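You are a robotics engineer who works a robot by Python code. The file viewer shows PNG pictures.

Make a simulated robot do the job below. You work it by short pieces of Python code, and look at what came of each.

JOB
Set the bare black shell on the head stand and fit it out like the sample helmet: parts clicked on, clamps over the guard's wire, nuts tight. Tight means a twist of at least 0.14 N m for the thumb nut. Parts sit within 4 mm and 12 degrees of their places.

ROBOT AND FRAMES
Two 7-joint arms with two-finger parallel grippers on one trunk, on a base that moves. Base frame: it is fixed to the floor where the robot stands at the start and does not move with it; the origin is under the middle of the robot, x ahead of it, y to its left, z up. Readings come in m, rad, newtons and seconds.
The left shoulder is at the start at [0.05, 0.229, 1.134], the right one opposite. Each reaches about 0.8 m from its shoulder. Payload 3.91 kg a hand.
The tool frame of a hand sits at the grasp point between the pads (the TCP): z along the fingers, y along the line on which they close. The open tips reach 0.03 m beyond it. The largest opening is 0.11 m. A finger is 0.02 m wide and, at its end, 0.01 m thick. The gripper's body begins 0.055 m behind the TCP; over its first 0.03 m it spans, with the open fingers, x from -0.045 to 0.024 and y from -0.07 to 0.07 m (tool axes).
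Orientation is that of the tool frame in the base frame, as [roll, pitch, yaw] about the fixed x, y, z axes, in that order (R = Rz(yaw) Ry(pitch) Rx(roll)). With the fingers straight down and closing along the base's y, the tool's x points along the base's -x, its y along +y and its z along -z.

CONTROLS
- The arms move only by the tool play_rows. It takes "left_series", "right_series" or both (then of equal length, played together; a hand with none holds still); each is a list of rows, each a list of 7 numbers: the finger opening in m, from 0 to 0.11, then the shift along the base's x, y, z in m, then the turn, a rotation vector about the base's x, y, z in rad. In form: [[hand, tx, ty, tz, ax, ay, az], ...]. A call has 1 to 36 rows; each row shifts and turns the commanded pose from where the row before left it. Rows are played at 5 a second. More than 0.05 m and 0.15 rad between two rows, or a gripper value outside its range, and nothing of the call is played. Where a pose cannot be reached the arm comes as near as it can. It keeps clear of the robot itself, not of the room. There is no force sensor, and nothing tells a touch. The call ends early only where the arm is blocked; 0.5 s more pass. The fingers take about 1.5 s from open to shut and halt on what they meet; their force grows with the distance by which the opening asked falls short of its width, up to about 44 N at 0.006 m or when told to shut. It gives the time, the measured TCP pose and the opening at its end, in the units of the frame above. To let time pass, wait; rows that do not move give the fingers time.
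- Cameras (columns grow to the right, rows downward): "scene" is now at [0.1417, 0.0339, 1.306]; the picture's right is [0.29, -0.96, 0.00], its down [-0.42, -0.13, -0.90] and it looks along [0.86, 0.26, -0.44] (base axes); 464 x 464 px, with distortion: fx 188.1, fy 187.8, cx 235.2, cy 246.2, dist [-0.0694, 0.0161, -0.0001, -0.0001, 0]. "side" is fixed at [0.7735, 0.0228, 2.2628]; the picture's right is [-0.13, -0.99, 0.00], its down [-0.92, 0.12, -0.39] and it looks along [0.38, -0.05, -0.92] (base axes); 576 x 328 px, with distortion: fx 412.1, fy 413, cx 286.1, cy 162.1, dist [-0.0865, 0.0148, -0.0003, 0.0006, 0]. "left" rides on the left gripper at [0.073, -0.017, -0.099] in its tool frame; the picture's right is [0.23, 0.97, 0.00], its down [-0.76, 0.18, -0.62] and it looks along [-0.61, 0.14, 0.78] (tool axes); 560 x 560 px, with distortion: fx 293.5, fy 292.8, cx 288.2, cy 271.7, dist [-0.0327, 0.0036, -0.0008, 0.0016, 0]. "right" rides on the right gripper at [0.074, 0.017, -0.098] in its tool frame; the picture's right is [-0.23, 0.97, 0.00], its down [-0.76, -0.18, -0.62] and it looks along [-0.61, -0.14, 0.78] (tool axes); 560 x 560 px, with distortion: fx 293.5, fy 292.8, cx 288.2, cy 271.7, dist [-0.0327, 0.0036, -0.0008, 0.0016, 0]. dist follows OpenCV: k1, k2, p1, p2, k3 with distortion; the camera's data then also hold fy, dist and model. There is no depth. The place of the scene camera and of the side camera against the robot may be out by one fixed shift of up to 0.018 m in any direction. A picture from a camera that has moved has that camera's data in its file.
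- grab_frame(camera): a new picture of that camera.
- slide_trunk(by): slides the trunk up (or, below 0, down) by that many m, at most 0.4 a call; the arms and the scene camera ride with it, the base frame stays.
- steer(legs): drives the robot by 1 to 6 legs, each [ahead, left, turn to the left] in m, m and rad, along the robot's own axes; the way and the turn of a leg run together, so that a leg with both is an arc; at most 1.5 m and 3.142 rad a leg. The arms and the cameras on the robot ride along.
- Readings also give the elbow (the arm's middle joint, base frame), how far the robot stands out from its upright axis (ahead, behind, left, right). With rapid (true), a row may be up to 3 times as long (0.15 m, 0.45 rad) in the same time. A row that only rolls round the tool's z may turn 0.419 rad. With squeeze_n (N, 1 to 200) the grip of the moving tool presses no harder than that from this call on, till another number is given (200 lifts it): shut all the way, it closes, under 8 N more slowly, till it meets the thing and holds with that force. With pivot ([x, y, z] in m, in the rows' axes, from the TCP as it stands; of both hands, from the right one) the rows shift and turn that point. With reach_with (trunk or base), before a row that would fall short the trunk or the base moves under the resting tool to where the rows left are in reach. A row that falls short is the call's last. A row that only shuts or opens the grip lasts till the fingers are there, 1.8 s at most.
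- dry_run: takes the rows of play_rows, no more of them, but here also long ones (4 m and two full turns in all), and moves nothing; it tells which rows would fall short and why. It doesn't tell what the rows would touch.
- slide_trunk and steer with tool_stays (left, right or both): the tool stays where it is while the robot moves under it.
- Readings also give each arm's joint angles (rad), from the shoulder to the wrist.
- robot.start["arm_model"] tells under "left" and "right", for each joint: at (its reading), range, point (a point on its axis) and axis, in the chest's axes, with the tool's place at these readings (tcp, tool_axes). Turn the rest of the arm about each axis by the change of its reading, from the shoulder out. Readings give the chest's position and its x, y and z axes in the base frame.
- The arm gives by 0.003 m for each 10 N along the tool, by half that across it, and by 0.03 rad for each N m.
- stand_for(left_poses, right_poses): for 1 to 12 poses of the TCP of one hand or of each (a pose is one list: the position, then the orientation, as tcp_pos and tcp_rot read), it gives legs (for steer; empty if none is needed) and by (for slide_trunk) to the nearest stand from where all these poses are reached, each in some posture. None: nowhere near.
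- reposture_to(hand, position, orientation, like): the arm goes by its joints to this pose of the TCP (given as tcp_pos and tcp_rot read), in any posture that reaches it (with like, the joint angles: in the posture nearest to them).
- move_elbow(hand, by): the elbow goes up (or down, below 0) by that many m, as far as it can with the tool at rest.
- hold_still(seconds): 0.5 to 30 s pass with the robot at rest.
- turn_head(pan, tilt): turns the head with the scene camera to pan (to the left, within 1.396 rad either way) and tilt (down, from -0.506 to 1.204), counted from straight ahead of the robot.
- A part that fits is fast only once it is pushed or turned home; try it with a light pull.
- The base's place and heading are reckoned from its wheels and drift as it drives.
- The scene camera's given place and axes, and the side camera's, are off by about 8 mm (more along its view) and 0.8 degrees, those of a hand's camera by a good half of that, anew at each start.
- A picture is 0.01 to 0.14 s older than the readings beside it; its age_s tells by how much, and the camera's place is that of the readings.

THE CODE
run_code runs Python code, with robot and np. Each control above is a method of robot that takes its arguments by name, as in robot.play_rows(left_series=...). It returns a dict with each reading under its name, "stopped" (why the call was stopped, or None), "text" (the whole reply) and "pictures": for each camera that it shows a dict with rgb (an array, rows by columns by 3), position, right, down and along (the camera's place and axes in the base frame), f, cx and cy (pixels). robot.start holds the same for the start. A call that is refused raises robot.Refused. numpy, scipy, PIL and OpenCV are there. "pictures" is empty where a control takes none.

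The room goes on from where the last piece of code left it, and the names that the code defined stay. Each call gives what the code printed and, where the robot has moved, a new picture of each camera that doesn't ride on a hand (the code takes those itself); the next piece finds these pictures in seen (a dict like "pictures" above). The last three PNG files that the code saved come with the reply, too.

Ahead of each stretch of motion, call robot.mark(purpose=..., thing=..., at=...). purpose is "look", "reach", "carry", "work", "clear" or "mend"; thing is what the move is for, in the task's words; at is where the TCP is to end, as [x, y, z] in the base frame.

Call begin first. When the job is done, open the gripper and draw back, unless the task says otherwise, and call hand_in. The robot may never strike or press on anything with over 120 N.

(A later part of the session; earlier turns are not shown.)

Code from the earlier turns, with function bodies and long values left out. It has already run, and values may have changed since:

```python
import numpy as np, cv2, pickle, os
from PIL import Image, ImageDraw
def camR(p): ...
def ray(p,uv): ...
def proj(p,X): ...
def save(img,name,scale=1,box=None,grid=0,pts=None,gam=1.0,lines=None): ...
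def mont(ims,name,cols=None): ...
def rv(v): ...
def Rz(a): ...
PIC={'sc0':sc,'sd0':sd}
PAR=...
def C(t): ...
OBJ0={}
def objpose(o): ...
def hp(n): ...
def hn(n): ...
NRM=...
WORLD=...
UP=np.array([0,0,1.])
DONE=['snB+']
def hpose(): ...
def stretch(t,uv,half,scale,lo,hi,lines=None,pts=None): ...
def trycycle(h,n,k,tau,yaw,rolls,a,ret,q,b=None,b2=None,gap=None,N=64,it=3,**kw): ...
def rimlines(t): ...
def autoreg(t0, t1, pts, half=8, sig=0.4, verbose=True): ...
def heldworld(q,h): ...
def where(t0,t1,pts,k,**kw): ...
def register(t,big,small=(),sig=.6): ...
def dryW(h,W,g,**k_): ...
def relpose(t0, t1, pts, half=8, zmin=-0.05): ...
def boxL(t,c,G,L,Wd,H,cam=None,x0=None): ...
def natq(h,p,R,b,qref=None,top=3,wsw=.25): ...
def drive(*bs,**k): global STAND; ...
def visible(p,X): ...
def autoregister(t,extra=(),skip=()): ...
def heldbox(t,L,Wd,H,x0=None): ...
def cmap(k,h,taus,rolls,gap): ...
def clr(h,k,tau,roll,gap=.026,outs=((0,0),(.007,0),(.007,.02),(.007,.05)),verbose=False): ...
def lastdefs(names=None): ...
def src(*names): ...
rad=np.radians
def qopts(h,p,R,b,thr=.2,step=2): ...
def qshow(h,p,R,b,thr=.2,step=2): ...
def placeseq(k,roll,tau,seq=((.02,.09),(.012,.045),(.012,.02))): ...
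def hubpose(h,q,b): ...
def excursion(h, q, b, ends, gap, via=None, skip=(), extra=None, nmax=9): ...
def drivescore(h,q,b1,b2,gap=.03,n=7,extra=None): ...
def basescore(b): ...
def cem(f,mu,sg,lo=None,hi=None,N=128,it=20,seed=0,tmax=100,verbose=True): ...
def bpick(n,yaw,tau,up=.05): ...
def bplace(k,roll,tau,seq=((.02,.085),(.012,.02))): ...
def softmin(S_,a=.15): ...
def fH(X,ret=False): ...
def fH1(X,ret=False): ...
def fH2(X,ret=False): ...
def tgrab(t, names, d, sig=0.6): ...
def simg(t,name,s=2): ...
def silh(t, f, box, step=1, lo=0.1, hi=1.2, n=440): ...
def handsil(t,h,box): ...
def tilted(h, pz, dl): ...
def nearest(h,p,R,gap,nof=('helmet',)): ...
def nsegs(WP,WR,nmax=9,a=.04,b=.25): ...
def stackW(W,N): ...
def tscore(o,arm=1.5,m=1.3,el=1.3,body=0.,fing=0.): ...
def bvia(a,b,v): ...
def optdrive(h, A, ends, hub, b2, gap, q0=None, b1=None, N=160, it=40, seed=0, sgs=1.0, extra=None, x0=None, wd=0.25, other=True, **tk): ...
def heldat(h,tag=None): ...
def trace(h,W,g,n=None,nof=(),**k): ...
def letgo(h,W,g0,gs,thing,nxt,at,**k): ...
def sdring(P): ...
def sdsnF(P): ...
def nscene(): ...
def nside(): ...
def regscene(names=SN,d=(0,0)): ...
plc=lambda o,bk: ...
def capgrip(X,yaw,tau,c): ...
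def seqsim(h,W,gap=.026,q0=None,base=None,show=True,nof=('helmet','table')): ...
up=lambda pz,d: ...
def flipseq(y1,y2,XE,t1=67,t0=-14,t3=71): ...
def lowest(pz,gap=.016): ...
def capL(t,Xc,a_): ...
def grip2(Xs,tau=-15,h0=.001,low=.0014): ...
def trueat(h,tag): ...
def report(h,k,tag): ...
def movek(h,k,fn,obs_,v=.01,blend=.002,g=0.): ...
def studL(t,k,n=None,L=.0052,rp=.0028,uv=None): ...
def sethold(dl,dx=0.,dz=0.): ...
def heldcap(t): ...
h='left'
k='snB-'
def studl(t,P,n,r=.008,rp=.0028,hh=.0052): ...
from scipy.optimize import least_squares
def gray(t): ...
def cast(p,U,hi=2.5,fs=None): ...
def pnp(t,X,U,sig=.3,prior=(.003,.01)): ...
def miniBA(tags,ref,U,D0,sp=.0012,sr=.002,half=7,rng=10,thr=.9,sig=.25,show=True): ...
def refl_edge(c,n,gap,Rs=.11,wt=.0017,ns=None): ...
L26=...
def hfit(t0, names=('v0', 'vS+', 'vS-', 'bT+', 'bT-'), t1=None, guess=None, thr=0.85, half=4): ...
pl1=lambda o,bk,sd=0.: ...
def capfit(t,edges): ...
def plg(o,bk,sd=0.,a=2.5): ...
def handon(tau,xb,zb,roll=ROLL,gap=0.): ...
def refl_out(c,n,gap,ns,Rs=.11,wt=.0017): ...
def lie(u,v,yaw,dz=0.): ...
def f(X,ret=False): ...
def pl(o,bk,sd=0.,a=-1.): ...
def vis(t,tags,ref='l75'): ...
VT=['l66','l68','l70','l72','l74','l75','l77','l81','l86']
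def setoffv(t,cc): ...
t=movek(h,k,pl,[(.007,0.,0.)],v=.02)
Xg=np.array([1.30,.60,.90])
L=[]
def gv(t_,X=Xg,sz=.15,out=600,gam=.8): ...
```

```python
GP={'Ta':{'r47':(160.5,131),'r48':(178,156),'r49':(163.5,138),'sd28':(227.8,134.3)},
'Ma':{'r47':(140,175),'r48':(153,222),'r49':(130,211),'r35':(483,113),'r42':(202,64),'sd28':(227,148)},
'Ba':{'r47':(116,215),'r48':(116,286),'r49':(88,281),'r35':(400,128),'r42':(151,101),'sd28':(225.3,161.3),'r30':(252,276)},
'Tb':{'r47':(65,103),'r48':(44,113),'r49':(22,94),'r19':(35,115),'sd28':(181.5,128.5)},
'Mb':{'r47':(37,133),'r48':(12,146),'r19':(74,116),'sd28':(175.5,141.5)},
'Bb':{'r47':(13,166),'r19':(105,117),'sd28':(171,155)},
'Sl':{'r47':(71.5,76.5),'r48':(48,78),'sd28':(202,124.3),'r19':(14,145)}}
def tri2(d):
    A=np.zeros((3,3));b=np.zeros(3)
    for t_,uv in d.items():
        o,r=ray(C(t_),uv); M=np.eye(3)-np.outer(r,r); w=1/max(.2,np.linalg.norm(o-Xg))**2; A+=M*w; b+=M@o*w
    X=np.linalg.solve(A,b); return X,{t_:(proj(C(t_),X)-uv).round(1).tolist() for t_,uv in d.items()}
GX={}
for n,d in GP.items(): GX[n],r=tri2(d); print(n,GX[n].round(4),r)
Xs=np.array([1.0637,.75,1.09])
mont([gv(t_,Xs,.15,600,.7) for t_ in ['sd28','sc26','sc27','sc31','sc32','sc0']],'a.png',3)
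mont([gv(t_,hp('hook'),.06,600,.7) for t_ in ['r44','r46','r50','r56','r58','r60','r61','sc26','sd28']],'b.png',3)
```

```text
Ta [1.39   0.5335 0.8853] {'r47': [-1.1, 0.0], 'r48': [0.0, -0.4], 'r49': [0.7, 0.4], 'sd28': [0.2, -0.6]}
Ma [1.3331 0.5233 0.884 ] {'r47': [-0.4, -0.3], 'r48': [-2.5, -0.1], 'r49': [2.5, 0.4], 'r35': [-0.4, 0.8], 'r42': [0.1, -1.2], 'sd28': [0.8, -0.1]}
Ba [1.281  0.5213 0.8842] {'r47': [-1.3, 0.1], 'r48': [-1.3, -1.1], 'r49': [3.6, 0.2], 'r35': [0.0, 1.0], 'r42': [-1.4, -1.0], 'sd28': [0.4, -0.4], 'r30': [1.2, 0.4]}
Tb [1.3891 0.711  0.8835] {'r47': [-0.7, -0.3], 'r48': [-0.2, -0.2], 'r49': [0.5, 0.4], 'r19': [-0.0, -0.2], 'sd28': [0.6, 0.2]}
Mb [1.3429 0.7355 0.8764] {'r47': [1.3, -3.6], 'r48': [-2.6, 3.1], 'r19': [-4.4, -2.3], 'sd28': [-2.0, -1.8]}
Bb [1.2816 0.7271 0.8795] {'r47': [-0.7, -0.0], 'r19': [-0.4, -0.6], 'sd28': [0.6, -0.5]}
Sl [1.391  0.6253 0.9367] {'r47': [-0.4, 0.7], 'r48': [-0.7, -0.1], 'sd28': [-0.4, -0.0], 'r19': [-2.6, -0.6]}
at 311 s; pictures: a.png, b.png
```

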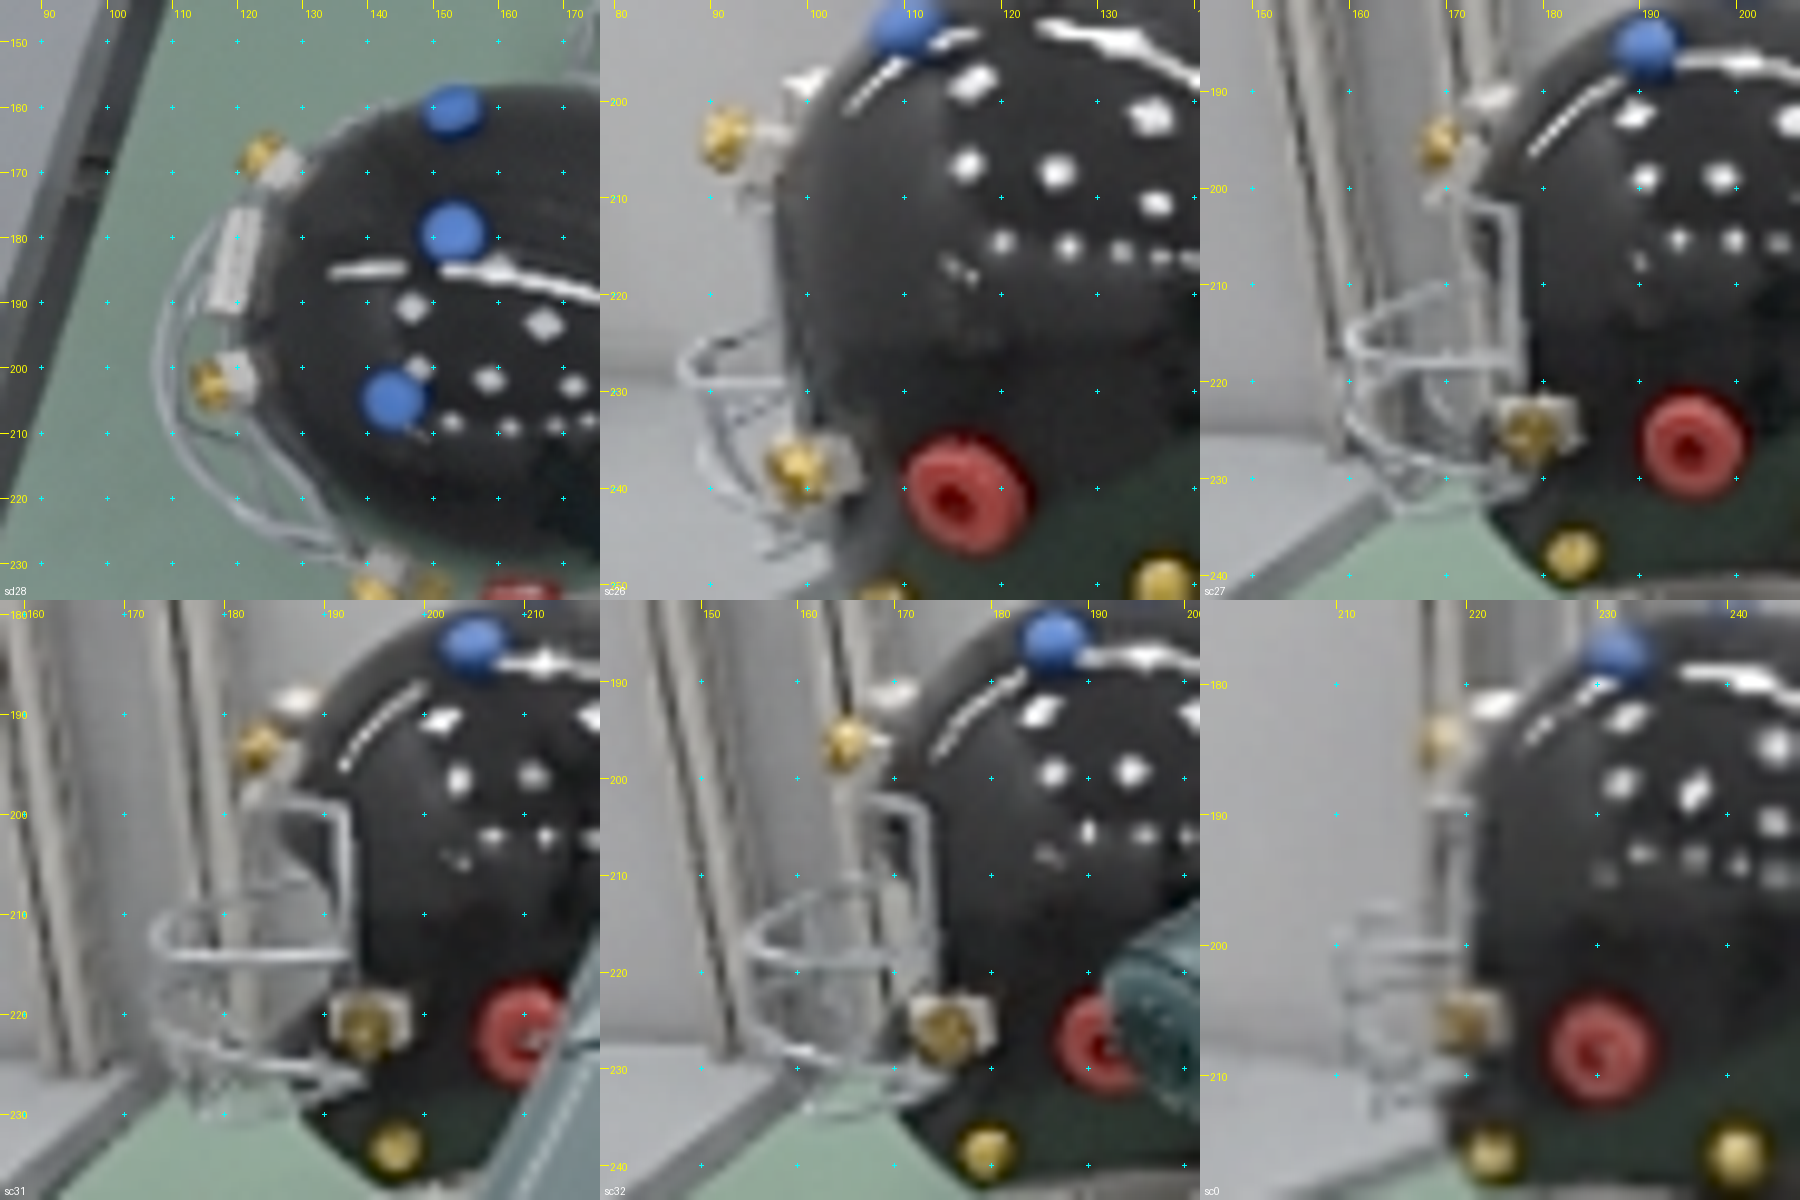

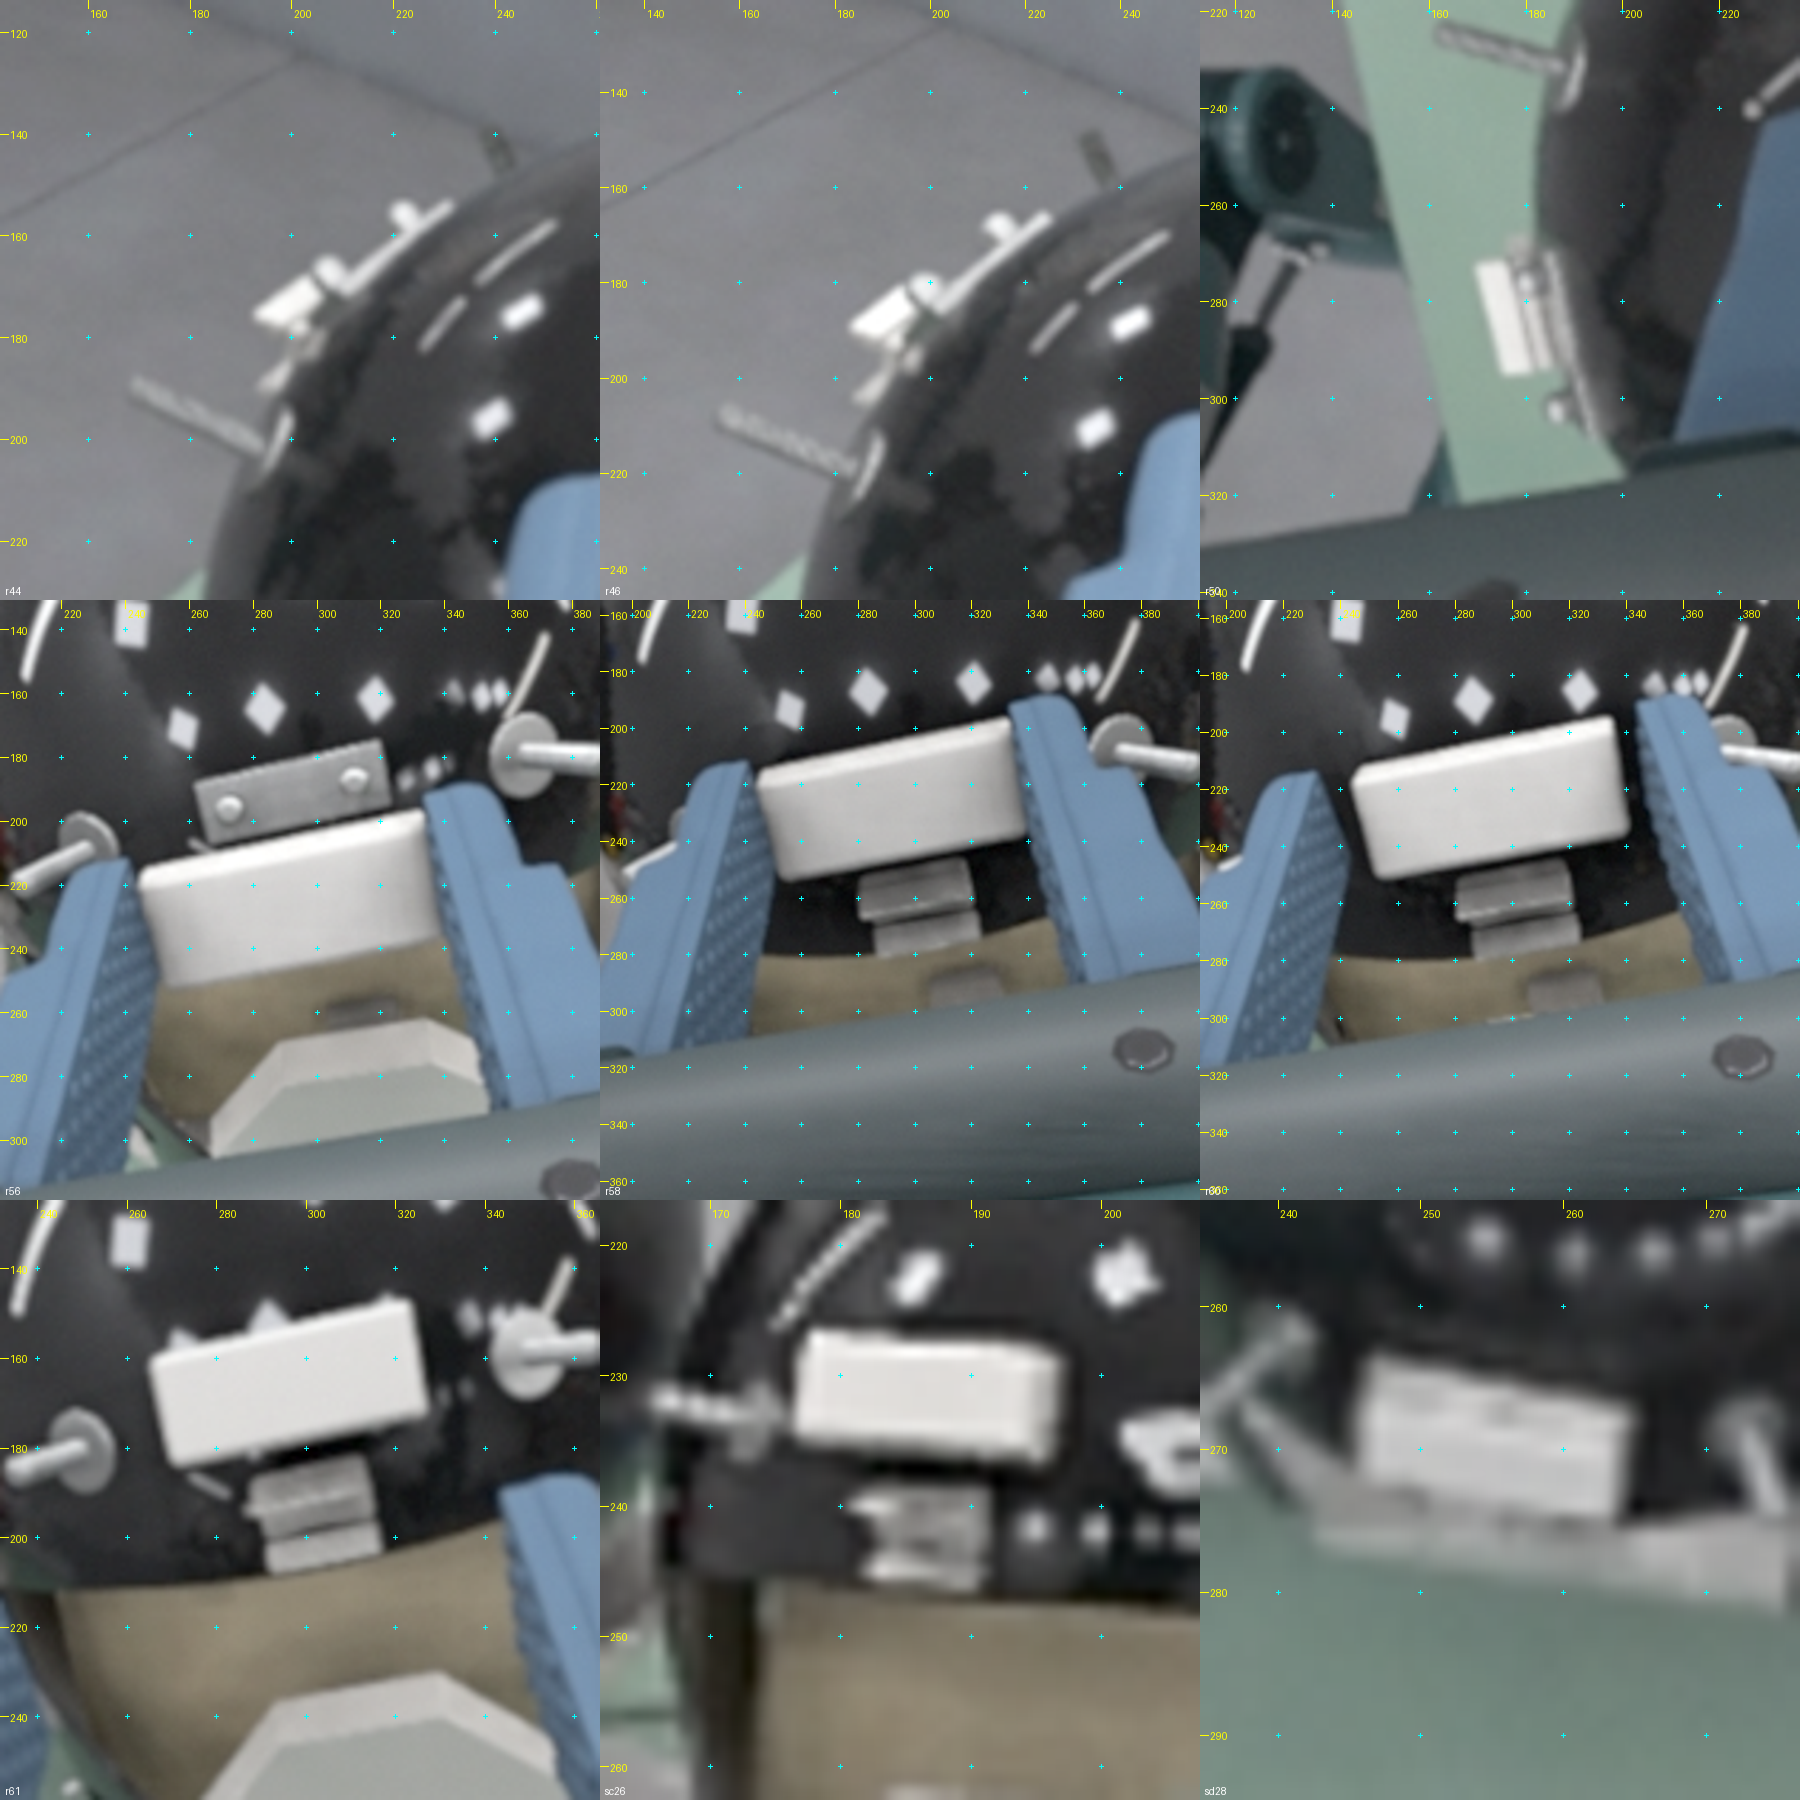

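```python
L27='''
# guard model: own frame x bulge, y across, z toward the brow wire; origin at the sleeve's centre
def bez(P,n):
    s=np.linspace(0,1,n)[:,None]; return (1-s)**3*P[0]+3*s*(1-s)**2*P[1]+3*s*s*(1-s)*P[2]+s**3*P[3]
def gcurves(g,n=25):
    T,M,B=g[0:3],g[3:6],g[6:9]; out={}
    def arc(E,a): return bez(np.array([E,a[0:3],[a[3],a[5],a[4]],[a[3],0,a[4]]]),n)
    out['brow']=arc(T,np.r_[g[9:12],0,0,g[12]]); out['w1']=arc(M,g[13:19]); out['w2']=arc(B,g[19:25]); out['w3']=arc(B,g[25:31])
    s=np.linspace(0,1,n//2+1)[:,None]; c=np.array([g[31],g[32],0]); out['side']=np.r_[T+(M-T)*s+c*4*s*(1-s),(M+(B-M)*s)[1:]]
    J=[np.array([np.interp(g[33+i],out[w][::-1,1][:n*3//4],out[w][::-1,j][:n*3//4]) for j in range(3)]) for i,w in enumerate(('w1','w2','w3'))]
    out['vert']=np.r_[J[0]+(J[1]-J[0])*s,(J[1]+(J[2]-J[1])*s)[1:]]
    return {k+sg:v*[1,1 if sg=='+' else -1,1] for k,v in out.items() for sg in '+-'}
def gworld(g,o,R,n=25): return {k:o+v@R.T for k,v in gcurves(g,n).items()}
def glines(p,g,o,R):
    L=[]
    for v in gworld(g,o,R).values():
        c=(v-p['position'])@camR(p); m=(c[:,2]>.02)&(np.hypot(c[:,0],c[:,1])<1.5*c[:,2])
        if m.sum()>1: L.append(proj(p,v[m]))
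    return L
'''
exec(L27)
g0=np.array([-53,89,-1, -53,101,-58, -53,103,-110,  -25,72,0,30,  0,92,-58,35,-58,45,  0,92,-100,35,-82,45,  -5,92,-120,25,-135,45, 0,2, 35,35,35])*1e-3
RG0=np.c_[UP,[0,-1.,0],[1.,0,0]]; print(np.linalg.det(RG0)); og0=np.array([1.391,.6235,.9367])
def gvl(t_,g,o,R,X=Xg,sz=.15,out=600,gam=.8,cam=None):
    p=C(t_) if cam is None else cam; uv=proj(p,X); H_,W_=p['rgb'].shape[:2]; hf=min(int(sz*p['f']/np.linalg.norm(X-p['position'])),H_//2)
    x0=int(np.clip(uv[0]-hf,0,W_-2*hf)); y0=int(np.clip(uv[1]-hf,0,H_-2*hf)); im=save(p,None,out/(2*hf),(x0,y0,x0+2*hf,y0+2*hf),grid=20 if hf>50 else 10,gam=gam,lines=glines(p,g,o,R)); ImageDraw.Draw(im).text((5,out-15),t_,fill=(255,255,255)); return im
Xg=np.array([1.33,.62,.92])
mont([gvl(t_,g0,og0,RG0,Xg) for t_ in ['sd28','r47','r19','r44','r16','r50']],'a.png',3)
```

```text
1.0
at 311 s; pictures: a.png
```

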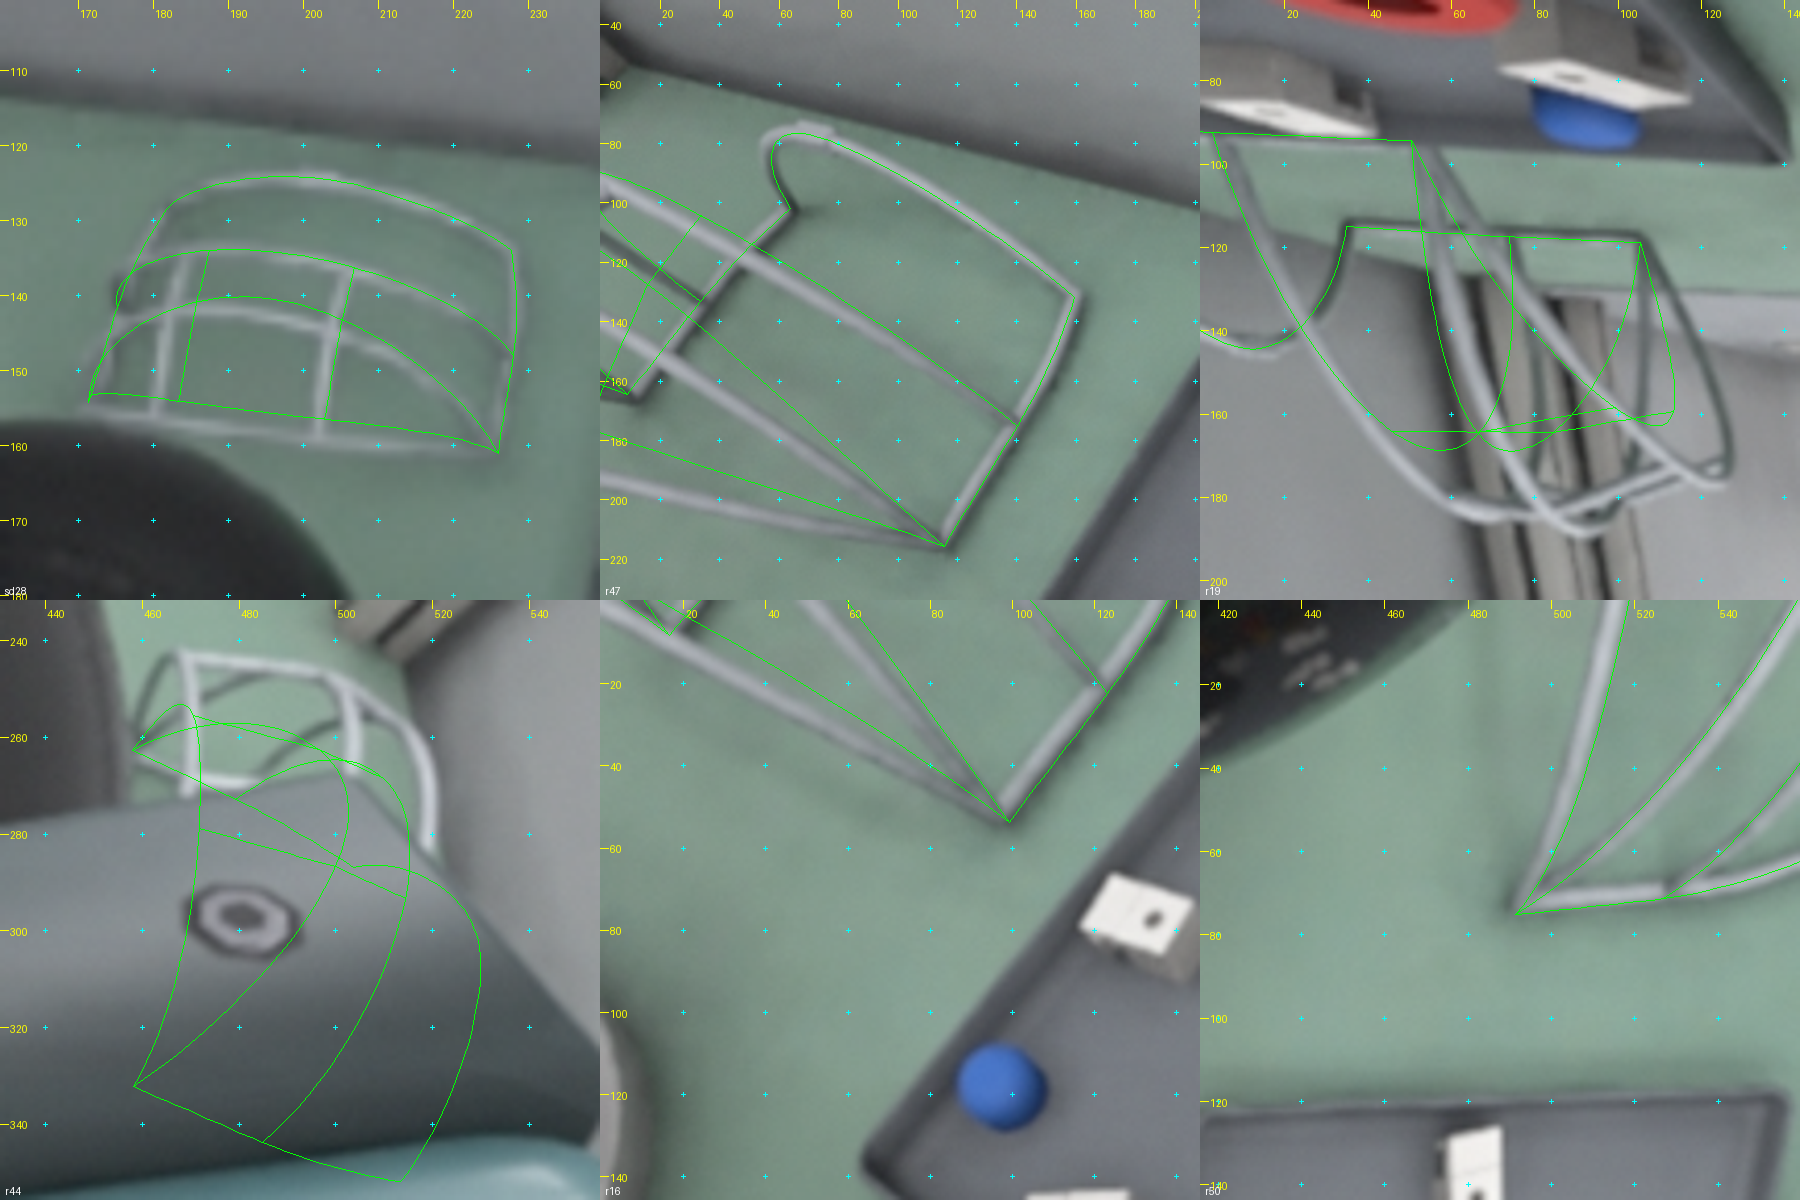

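```python
MP={'sd28':{'brow+':[(210,126),(220,129.7)],'brow-':[(190,124.7),(184.5,126.3)],'w1+':[(211,139),(220,143)],'w1-':[(190,134),(180,135),(175.5,138.5)],'w2+':[(210,147.5),(218,153)],'w2-':[(190,142.3),(178,143.2),(173,148)],'w3+':[(210,160),(219,161)],'w3-':[(190,157.5),(175,155.7)],'vert+':[(205.5,139),(202.5,156)],'vert-':[(184,137),(180.8,154)]},
'r47':{'w1+':[(52,119.4),(97,145.8),(3.5,95)],'w2+':[(3.5,140.2),(52,170.7)],'w3+':[(3.5,193),(59,206.4)],'brow+':[(104,93.8),(138.6,116)],'brow-':[(56.5,84)],'side+':[(152.5,155)],'w1-':[(17.3,123)]},
'r19':{'w1+':[(15.2,127.6),(32.9,158),(50.6,177)],'w1':[(68,184)],'w1-':[(81.5,155.4)],'w2+':[(58.2,132.7),(68.4,163),(81,182)],'w2':[(92.4,188)],'w2-':[(104.3,165.6),(107,137.7)],'w3+':[(70.9,125),(93.7,155.4),(114,172)],'w3':[(123.5,175.5)],'w3-':[(126.6,165.6),(117.7,140.3)],'brow':[(29,136.5),(14,145)]},
'r44':{'vert-':[(468.6,243.6),(485,246),(500.2,248.3)],'vert+':[(470,268.8),(482,269.6)],'w3':[(468.6,243.6),(470,257),(470,268.8)],'w2':[(500.2,248.3),(503.4,265.6)],'w1':[(518.7,275),(514,258.5)]}}
L27+='''
def segd(P,uv):
    a=P[:-1]; d=P[1:]-a; s=np.clip(((uv-a)*d).sum(1)/((d*d).sum(1)+1e-12),0,1); e=a+d*s[:,None]-uv; i=np.argmin((e*e).sum(1)); return (e[i,0]*d[i,1]-e[i,1]*d[i,0])/(np.hypot(*d[i])+1e-12) if 0<s[i]<1 else np.hypot(*e[i])*np.sign(e[i,0]*d[i,1]-e[i,1]*d[i,0])
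def camx(p,y):
    R=rv(y[3:])@camR(p); q=dict(p); q.update(position=p['position']+y[:3],right=R[:,0],down=R[:,1],along=R[:,2]); return q
def gcur(W,k): return W[k] if k in W else np.r_[W[k+'+'],W[k+'-'][::-1][1:]]
def gnamed(g,o,R): 
    d={n+s:o+R@(g[i:i+3]*[1,sg,1]) for n,i in(('T',0),('M',3),('B',6)) for s,sg in(('a',1),('b',-1))}; d['Sl']=o; return d
'''
exec(L27)
def gfit(MP,GP,g,o,R,sg=.02):
    tags=sorted(set(MP)|{t_ for d in GP.values() for t_ in d}); CS={t_:C(t_) for t_ in tags}; ng=len(g)
    def un(x): return g+x[:ng],o+x[ng:ng+3],rv(x[ng+3:ng+6])@R,{t_:camx(CS[t_],x[ng+6+6*i:ng+12+6*i]) for i,t_ in enumerate(tags)}
    def f(x):
        g_,o_,R_,cs=un(x); W=gworld(g_,o_,R_); N=gnamed(g_,o_,R_); r=[]
        for t_,d in MP.items():
            for k_,us in d.items():
                P=proj(cs[t_],gcur(W,k_)); r+=[segd(P,np.array(u))/.5 for u in us]
        for n,d in GP.items():
            for t_,u in d.items(): r+=list((proj(cs[t_],N[n])-u)/1.)
        y=x[ng+6:].reshape(-1,6); return np.r_[r,x[:ng]/sg,(y[:,:3]/.0015).ravel(),(y[:,3:]/.003).ravel()]
    s=least_squares(f,np.zeros(ng+6+6*len(tags)),loss='soft_l1',x_scale=.001,max_nfev=40); print('cost',s.cost,len(s.fun)); return un(s.x)
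g1=g0.copy(); g1[[13,19,25]]+=.015; g1[[16,22,28]]+=.026; g1[[17,23,29]]-=[.008,.012,.015]; g1[33:]=.04
gG,oG,RG,gcs=gfit(MP,GP,g1,og0,RG0); print((gG*1e3).round(1),oG.round(4),RG.round(3))
mont([gvl(t_,gG,oG,RG,Xg,cam=gcs.get(t_)) for t_ in ['sd28','r47','r19','r44','r48','r50']],'a.png',3)
```

```text
cost 47.57041381506476 221
[ -53.9   89.3   -1.4  -54.1   99.1  -58.2  -53.   100.7 -110.8  -24.    78.6   -4.3   24.9   23.1  103.5  -63.8   58.1  -69.2   52.7   18.9   97.9
 -103.2   65.7 -101.1   52.2   13.   104.3 -137.1   46.5 -150.5   50.5   -1.3    3.1   40.    34.5   39.1] [1.3903 0.6234 0.9378] [[-0.022  0.003  1.   ]
 [ 0.01  -1.     0.003]
 [ 1.     0.01   0.022]]
at 311 s; pictures: a.png
```

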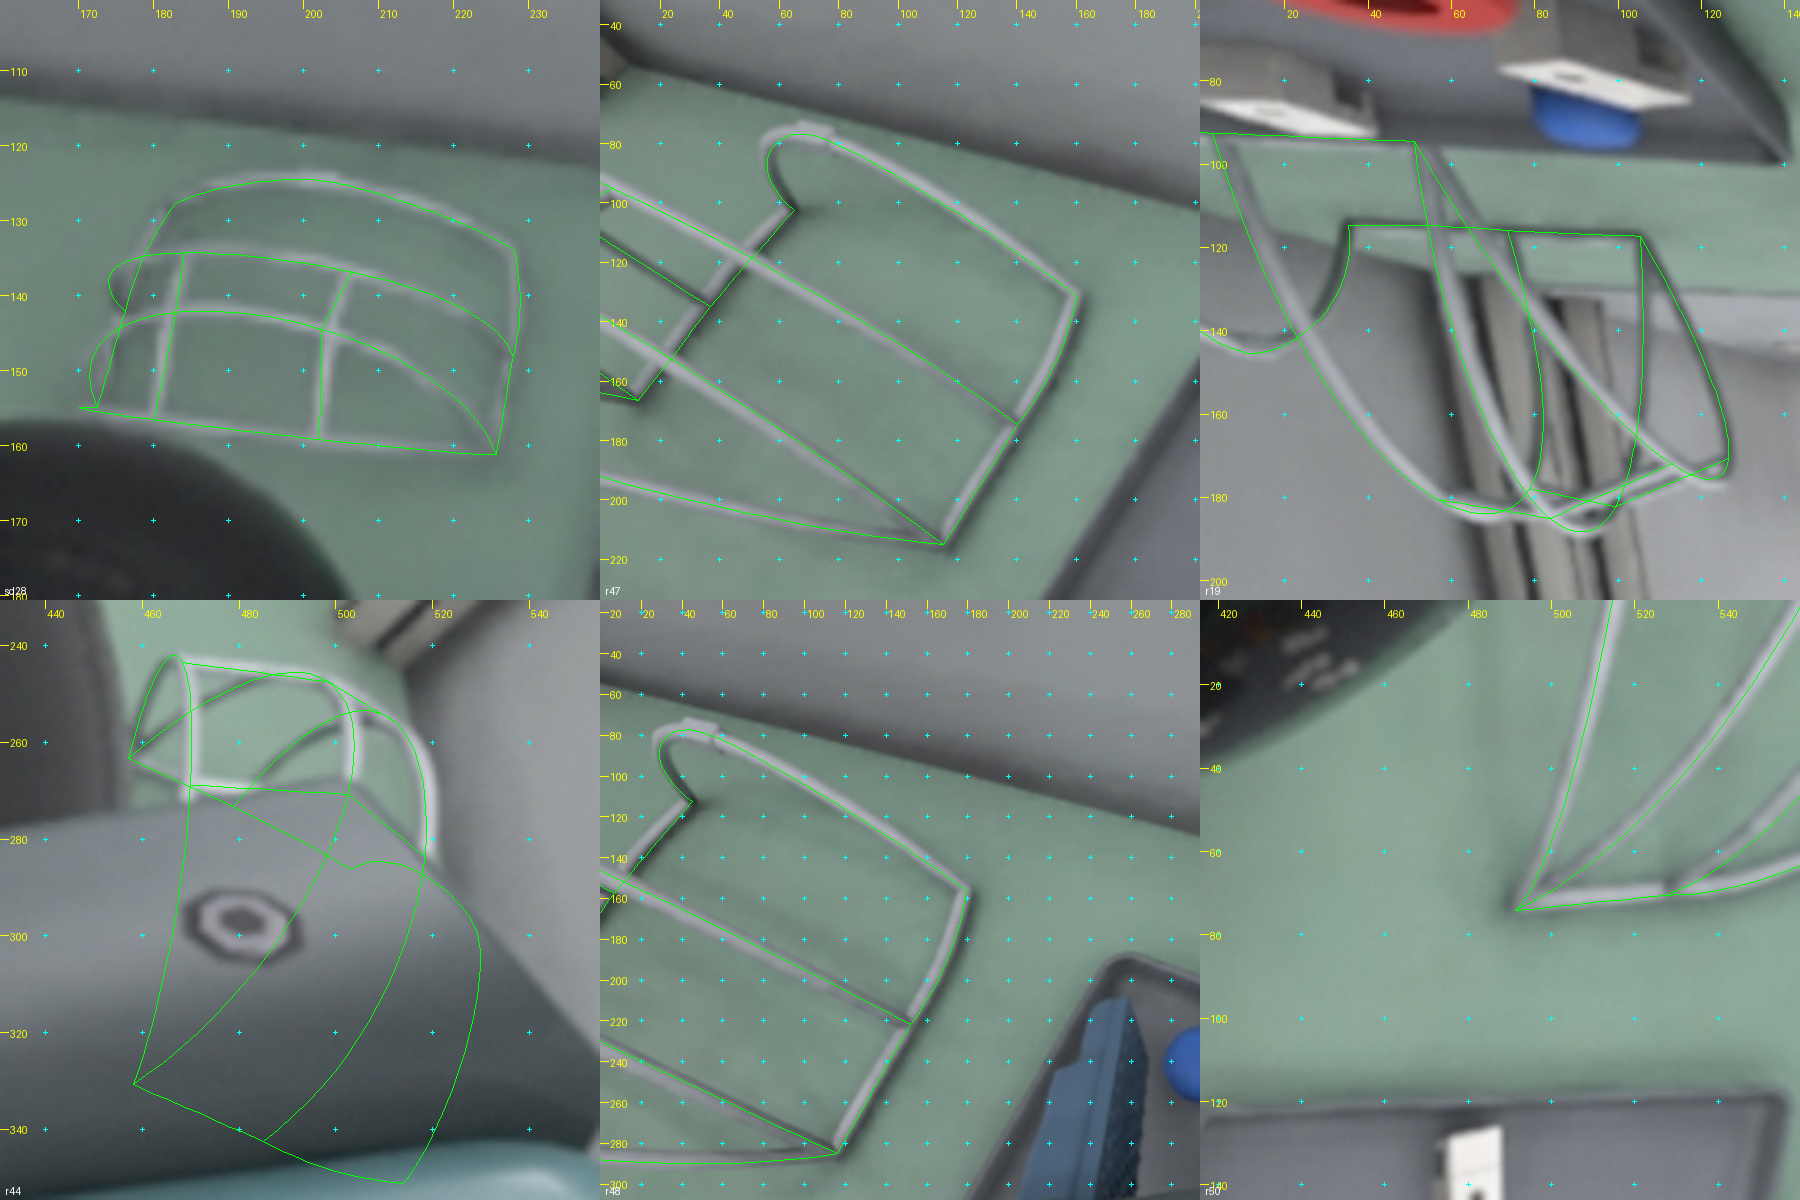

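```python
print(OBJ0.keys(),[k_ for k_ in PAR if k_[0]=='obj']); src('hp'); src('hn')
import inspect
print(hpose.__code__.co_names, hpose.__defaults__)
for n in ['hook','bump','bT+','bTt+','bS+','bSt+']: print(n,[ (k_,(v*1e3).round(1)) for k_,v in PAR.items() if k_[1]==n])
print(hn('bump'),hn('bT+'),hn('bS+'))
```

```text
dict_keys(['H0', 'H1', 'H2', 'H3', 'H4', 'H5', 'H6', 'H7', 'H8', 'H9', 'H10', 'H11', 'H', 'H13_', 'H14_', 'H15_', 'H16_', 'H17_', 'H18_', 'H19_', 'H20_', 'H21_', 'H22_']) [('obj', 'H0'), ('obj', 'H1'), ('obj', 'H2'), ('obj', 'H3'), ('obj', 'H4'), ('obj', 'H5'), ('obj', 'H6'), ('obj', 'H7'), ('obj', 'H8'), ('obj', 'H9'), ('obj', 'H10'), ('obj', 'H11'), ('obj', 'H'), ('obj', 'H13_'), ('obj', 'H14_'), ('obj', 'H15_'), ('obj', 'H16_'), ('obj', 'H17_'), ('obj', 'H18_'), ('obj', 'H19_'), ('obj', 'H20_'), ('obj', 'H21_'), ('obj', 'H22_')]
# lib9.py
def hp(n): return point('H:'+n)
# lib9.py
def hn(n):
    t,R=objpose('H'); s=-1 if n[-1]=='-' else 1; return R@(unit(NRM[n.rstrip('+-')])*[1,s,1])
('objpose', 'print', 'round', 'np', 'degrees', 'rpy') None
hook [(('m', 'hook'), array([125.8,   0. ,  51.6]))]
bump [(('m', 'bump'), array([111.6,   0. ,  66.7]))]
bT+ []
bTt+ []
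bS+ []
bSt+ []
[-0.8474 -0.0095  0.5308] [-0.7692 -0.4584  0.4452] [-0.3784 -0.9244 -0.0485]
at 311 s; pictures: none, as the robot has not moved
```

```python
print({k_:(v*1e3).round(1) for k_,v in PAR.items() if k_[0]=='m'}); print(NRM)
tH,RH=objpose('H'); loc=lambda n:RH.T@(hp(n)-tH)
print(RH.round(3),loc('bS+'),loc('bT+'))
# sample pose from its caps
SP={'v0':{'sd28':(153,179.5)},'vS-':{'sd28':(144,205),'sc27':(190.5,185.5),'sc31':(205,182.8),'sc32':(186.5,185.8)},'vS+':{'sd28':(153,160.5)},'ear-':{'sc27':(195.2,226.7),'sc0':(230,208)},'snF-':{'sc27':(182.7,237.8),'sc31':(197.3,233.5),'sc32':(179.5,239)}}
tS=np.array([1.0637,.6307,1.104]); RS=Rz(rad(90))
def sl(n,d): return loc(n)+RH.T@hn(n)*d
ims=[]
for t_ in ['sd28','sc27','sc31','sc32','sc26','sc0']:
    p=C(t_); X=tS+RS@[.09,0,0]; uv=proj(p,X); hf=int(.15*p['f']/np.linalg.norm(X-p['position']))
    pts=[proj(p,tS+RS@sl(n,.008)) for n in ['v0','vS+','vS-','ear+','snF+','bS+','bT+','bT-','bump','snB+']]
    ims.append(save(p,None,600/(2*hf),(uv[0]-hf,uv[1]-hf,uv[0]+hf,uv[1]+hf),grid=10,gam=.7,pts=pts,lines=glines(p,gG,tS+RS@[.123,0,.047],RS)))
mont(ims,'a.png',3)
```

```text
{('m', 'ear'): array([  0. , 110.9, -42. ]), ('m', 'snB'): array([-48. ,  87.4, -84.4]), ('m', 'snBt'): array([-50.2,  91.2, -86. ]), ('m', 'snF'): array([ 60.1,  99.2, -95.8]), ('m', 'snFt'): array([ 61.5, 103.1, -96.6]), ('m', 'bS'): array([ 59.3, 101.8, -36.5]), ('m', 'bSt'): array([ 66.9, 121. , -36.6]), ('m', 'bT'): array([104.5,  45.8,  57.4]), ('m', 'bTt'): array([120.7,  55.1,  67.1]), ('m', 'v0'): array([  0.2,   0. , 125.4]), ('m', 'v0t'): array([  0.2,  -0. , 129.5]), ('m', 'vS'): array([ 19.4,  62. , 103.3]), ('m', 'vSt'): array([ 20. ,  64.2, 106.7]), ('m', 'jaw'): array([121. ,  53.3, -62. ]), ('m', 'notch'): array([ 79.9,  87.4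, -20.4]), ('m', 'slotS'): array([ 98.1,  79.4, -67.1]), ('m', 'slotT'): array([94.2, 72.4, 35.8]), ('m', 'hook'): array([125.8,   0. ,  51.6]), ('m', 'bump'): array([111.6,   0. ,  66.7]), ('m', 'pin'): array([115. ,  12.1,  69.5])}
{'v0': (0, 0, 1), 'vS': (0.14, 0.59, 0.795), 'bT': (0.775, 0.45, 0.445), 'bS': (0.39, 0.92, -0.05), 'ear': (0, 0.992, -0.122), 'snB': (-0.37, 0.83, -0.42), 'snF': (0.33, 0.93, -0.12), 'bump': (0.847, 0, 0.531)}
[[-1.     0.012 -0.   ]
 [-0.012 -1.     0.002]
 [-0.     0.002  1.   ]] [ 0.0593  0.1018 -0.0365] [0.1045 0.0458 0.0574]
at 311 s; pictures: a.png
```

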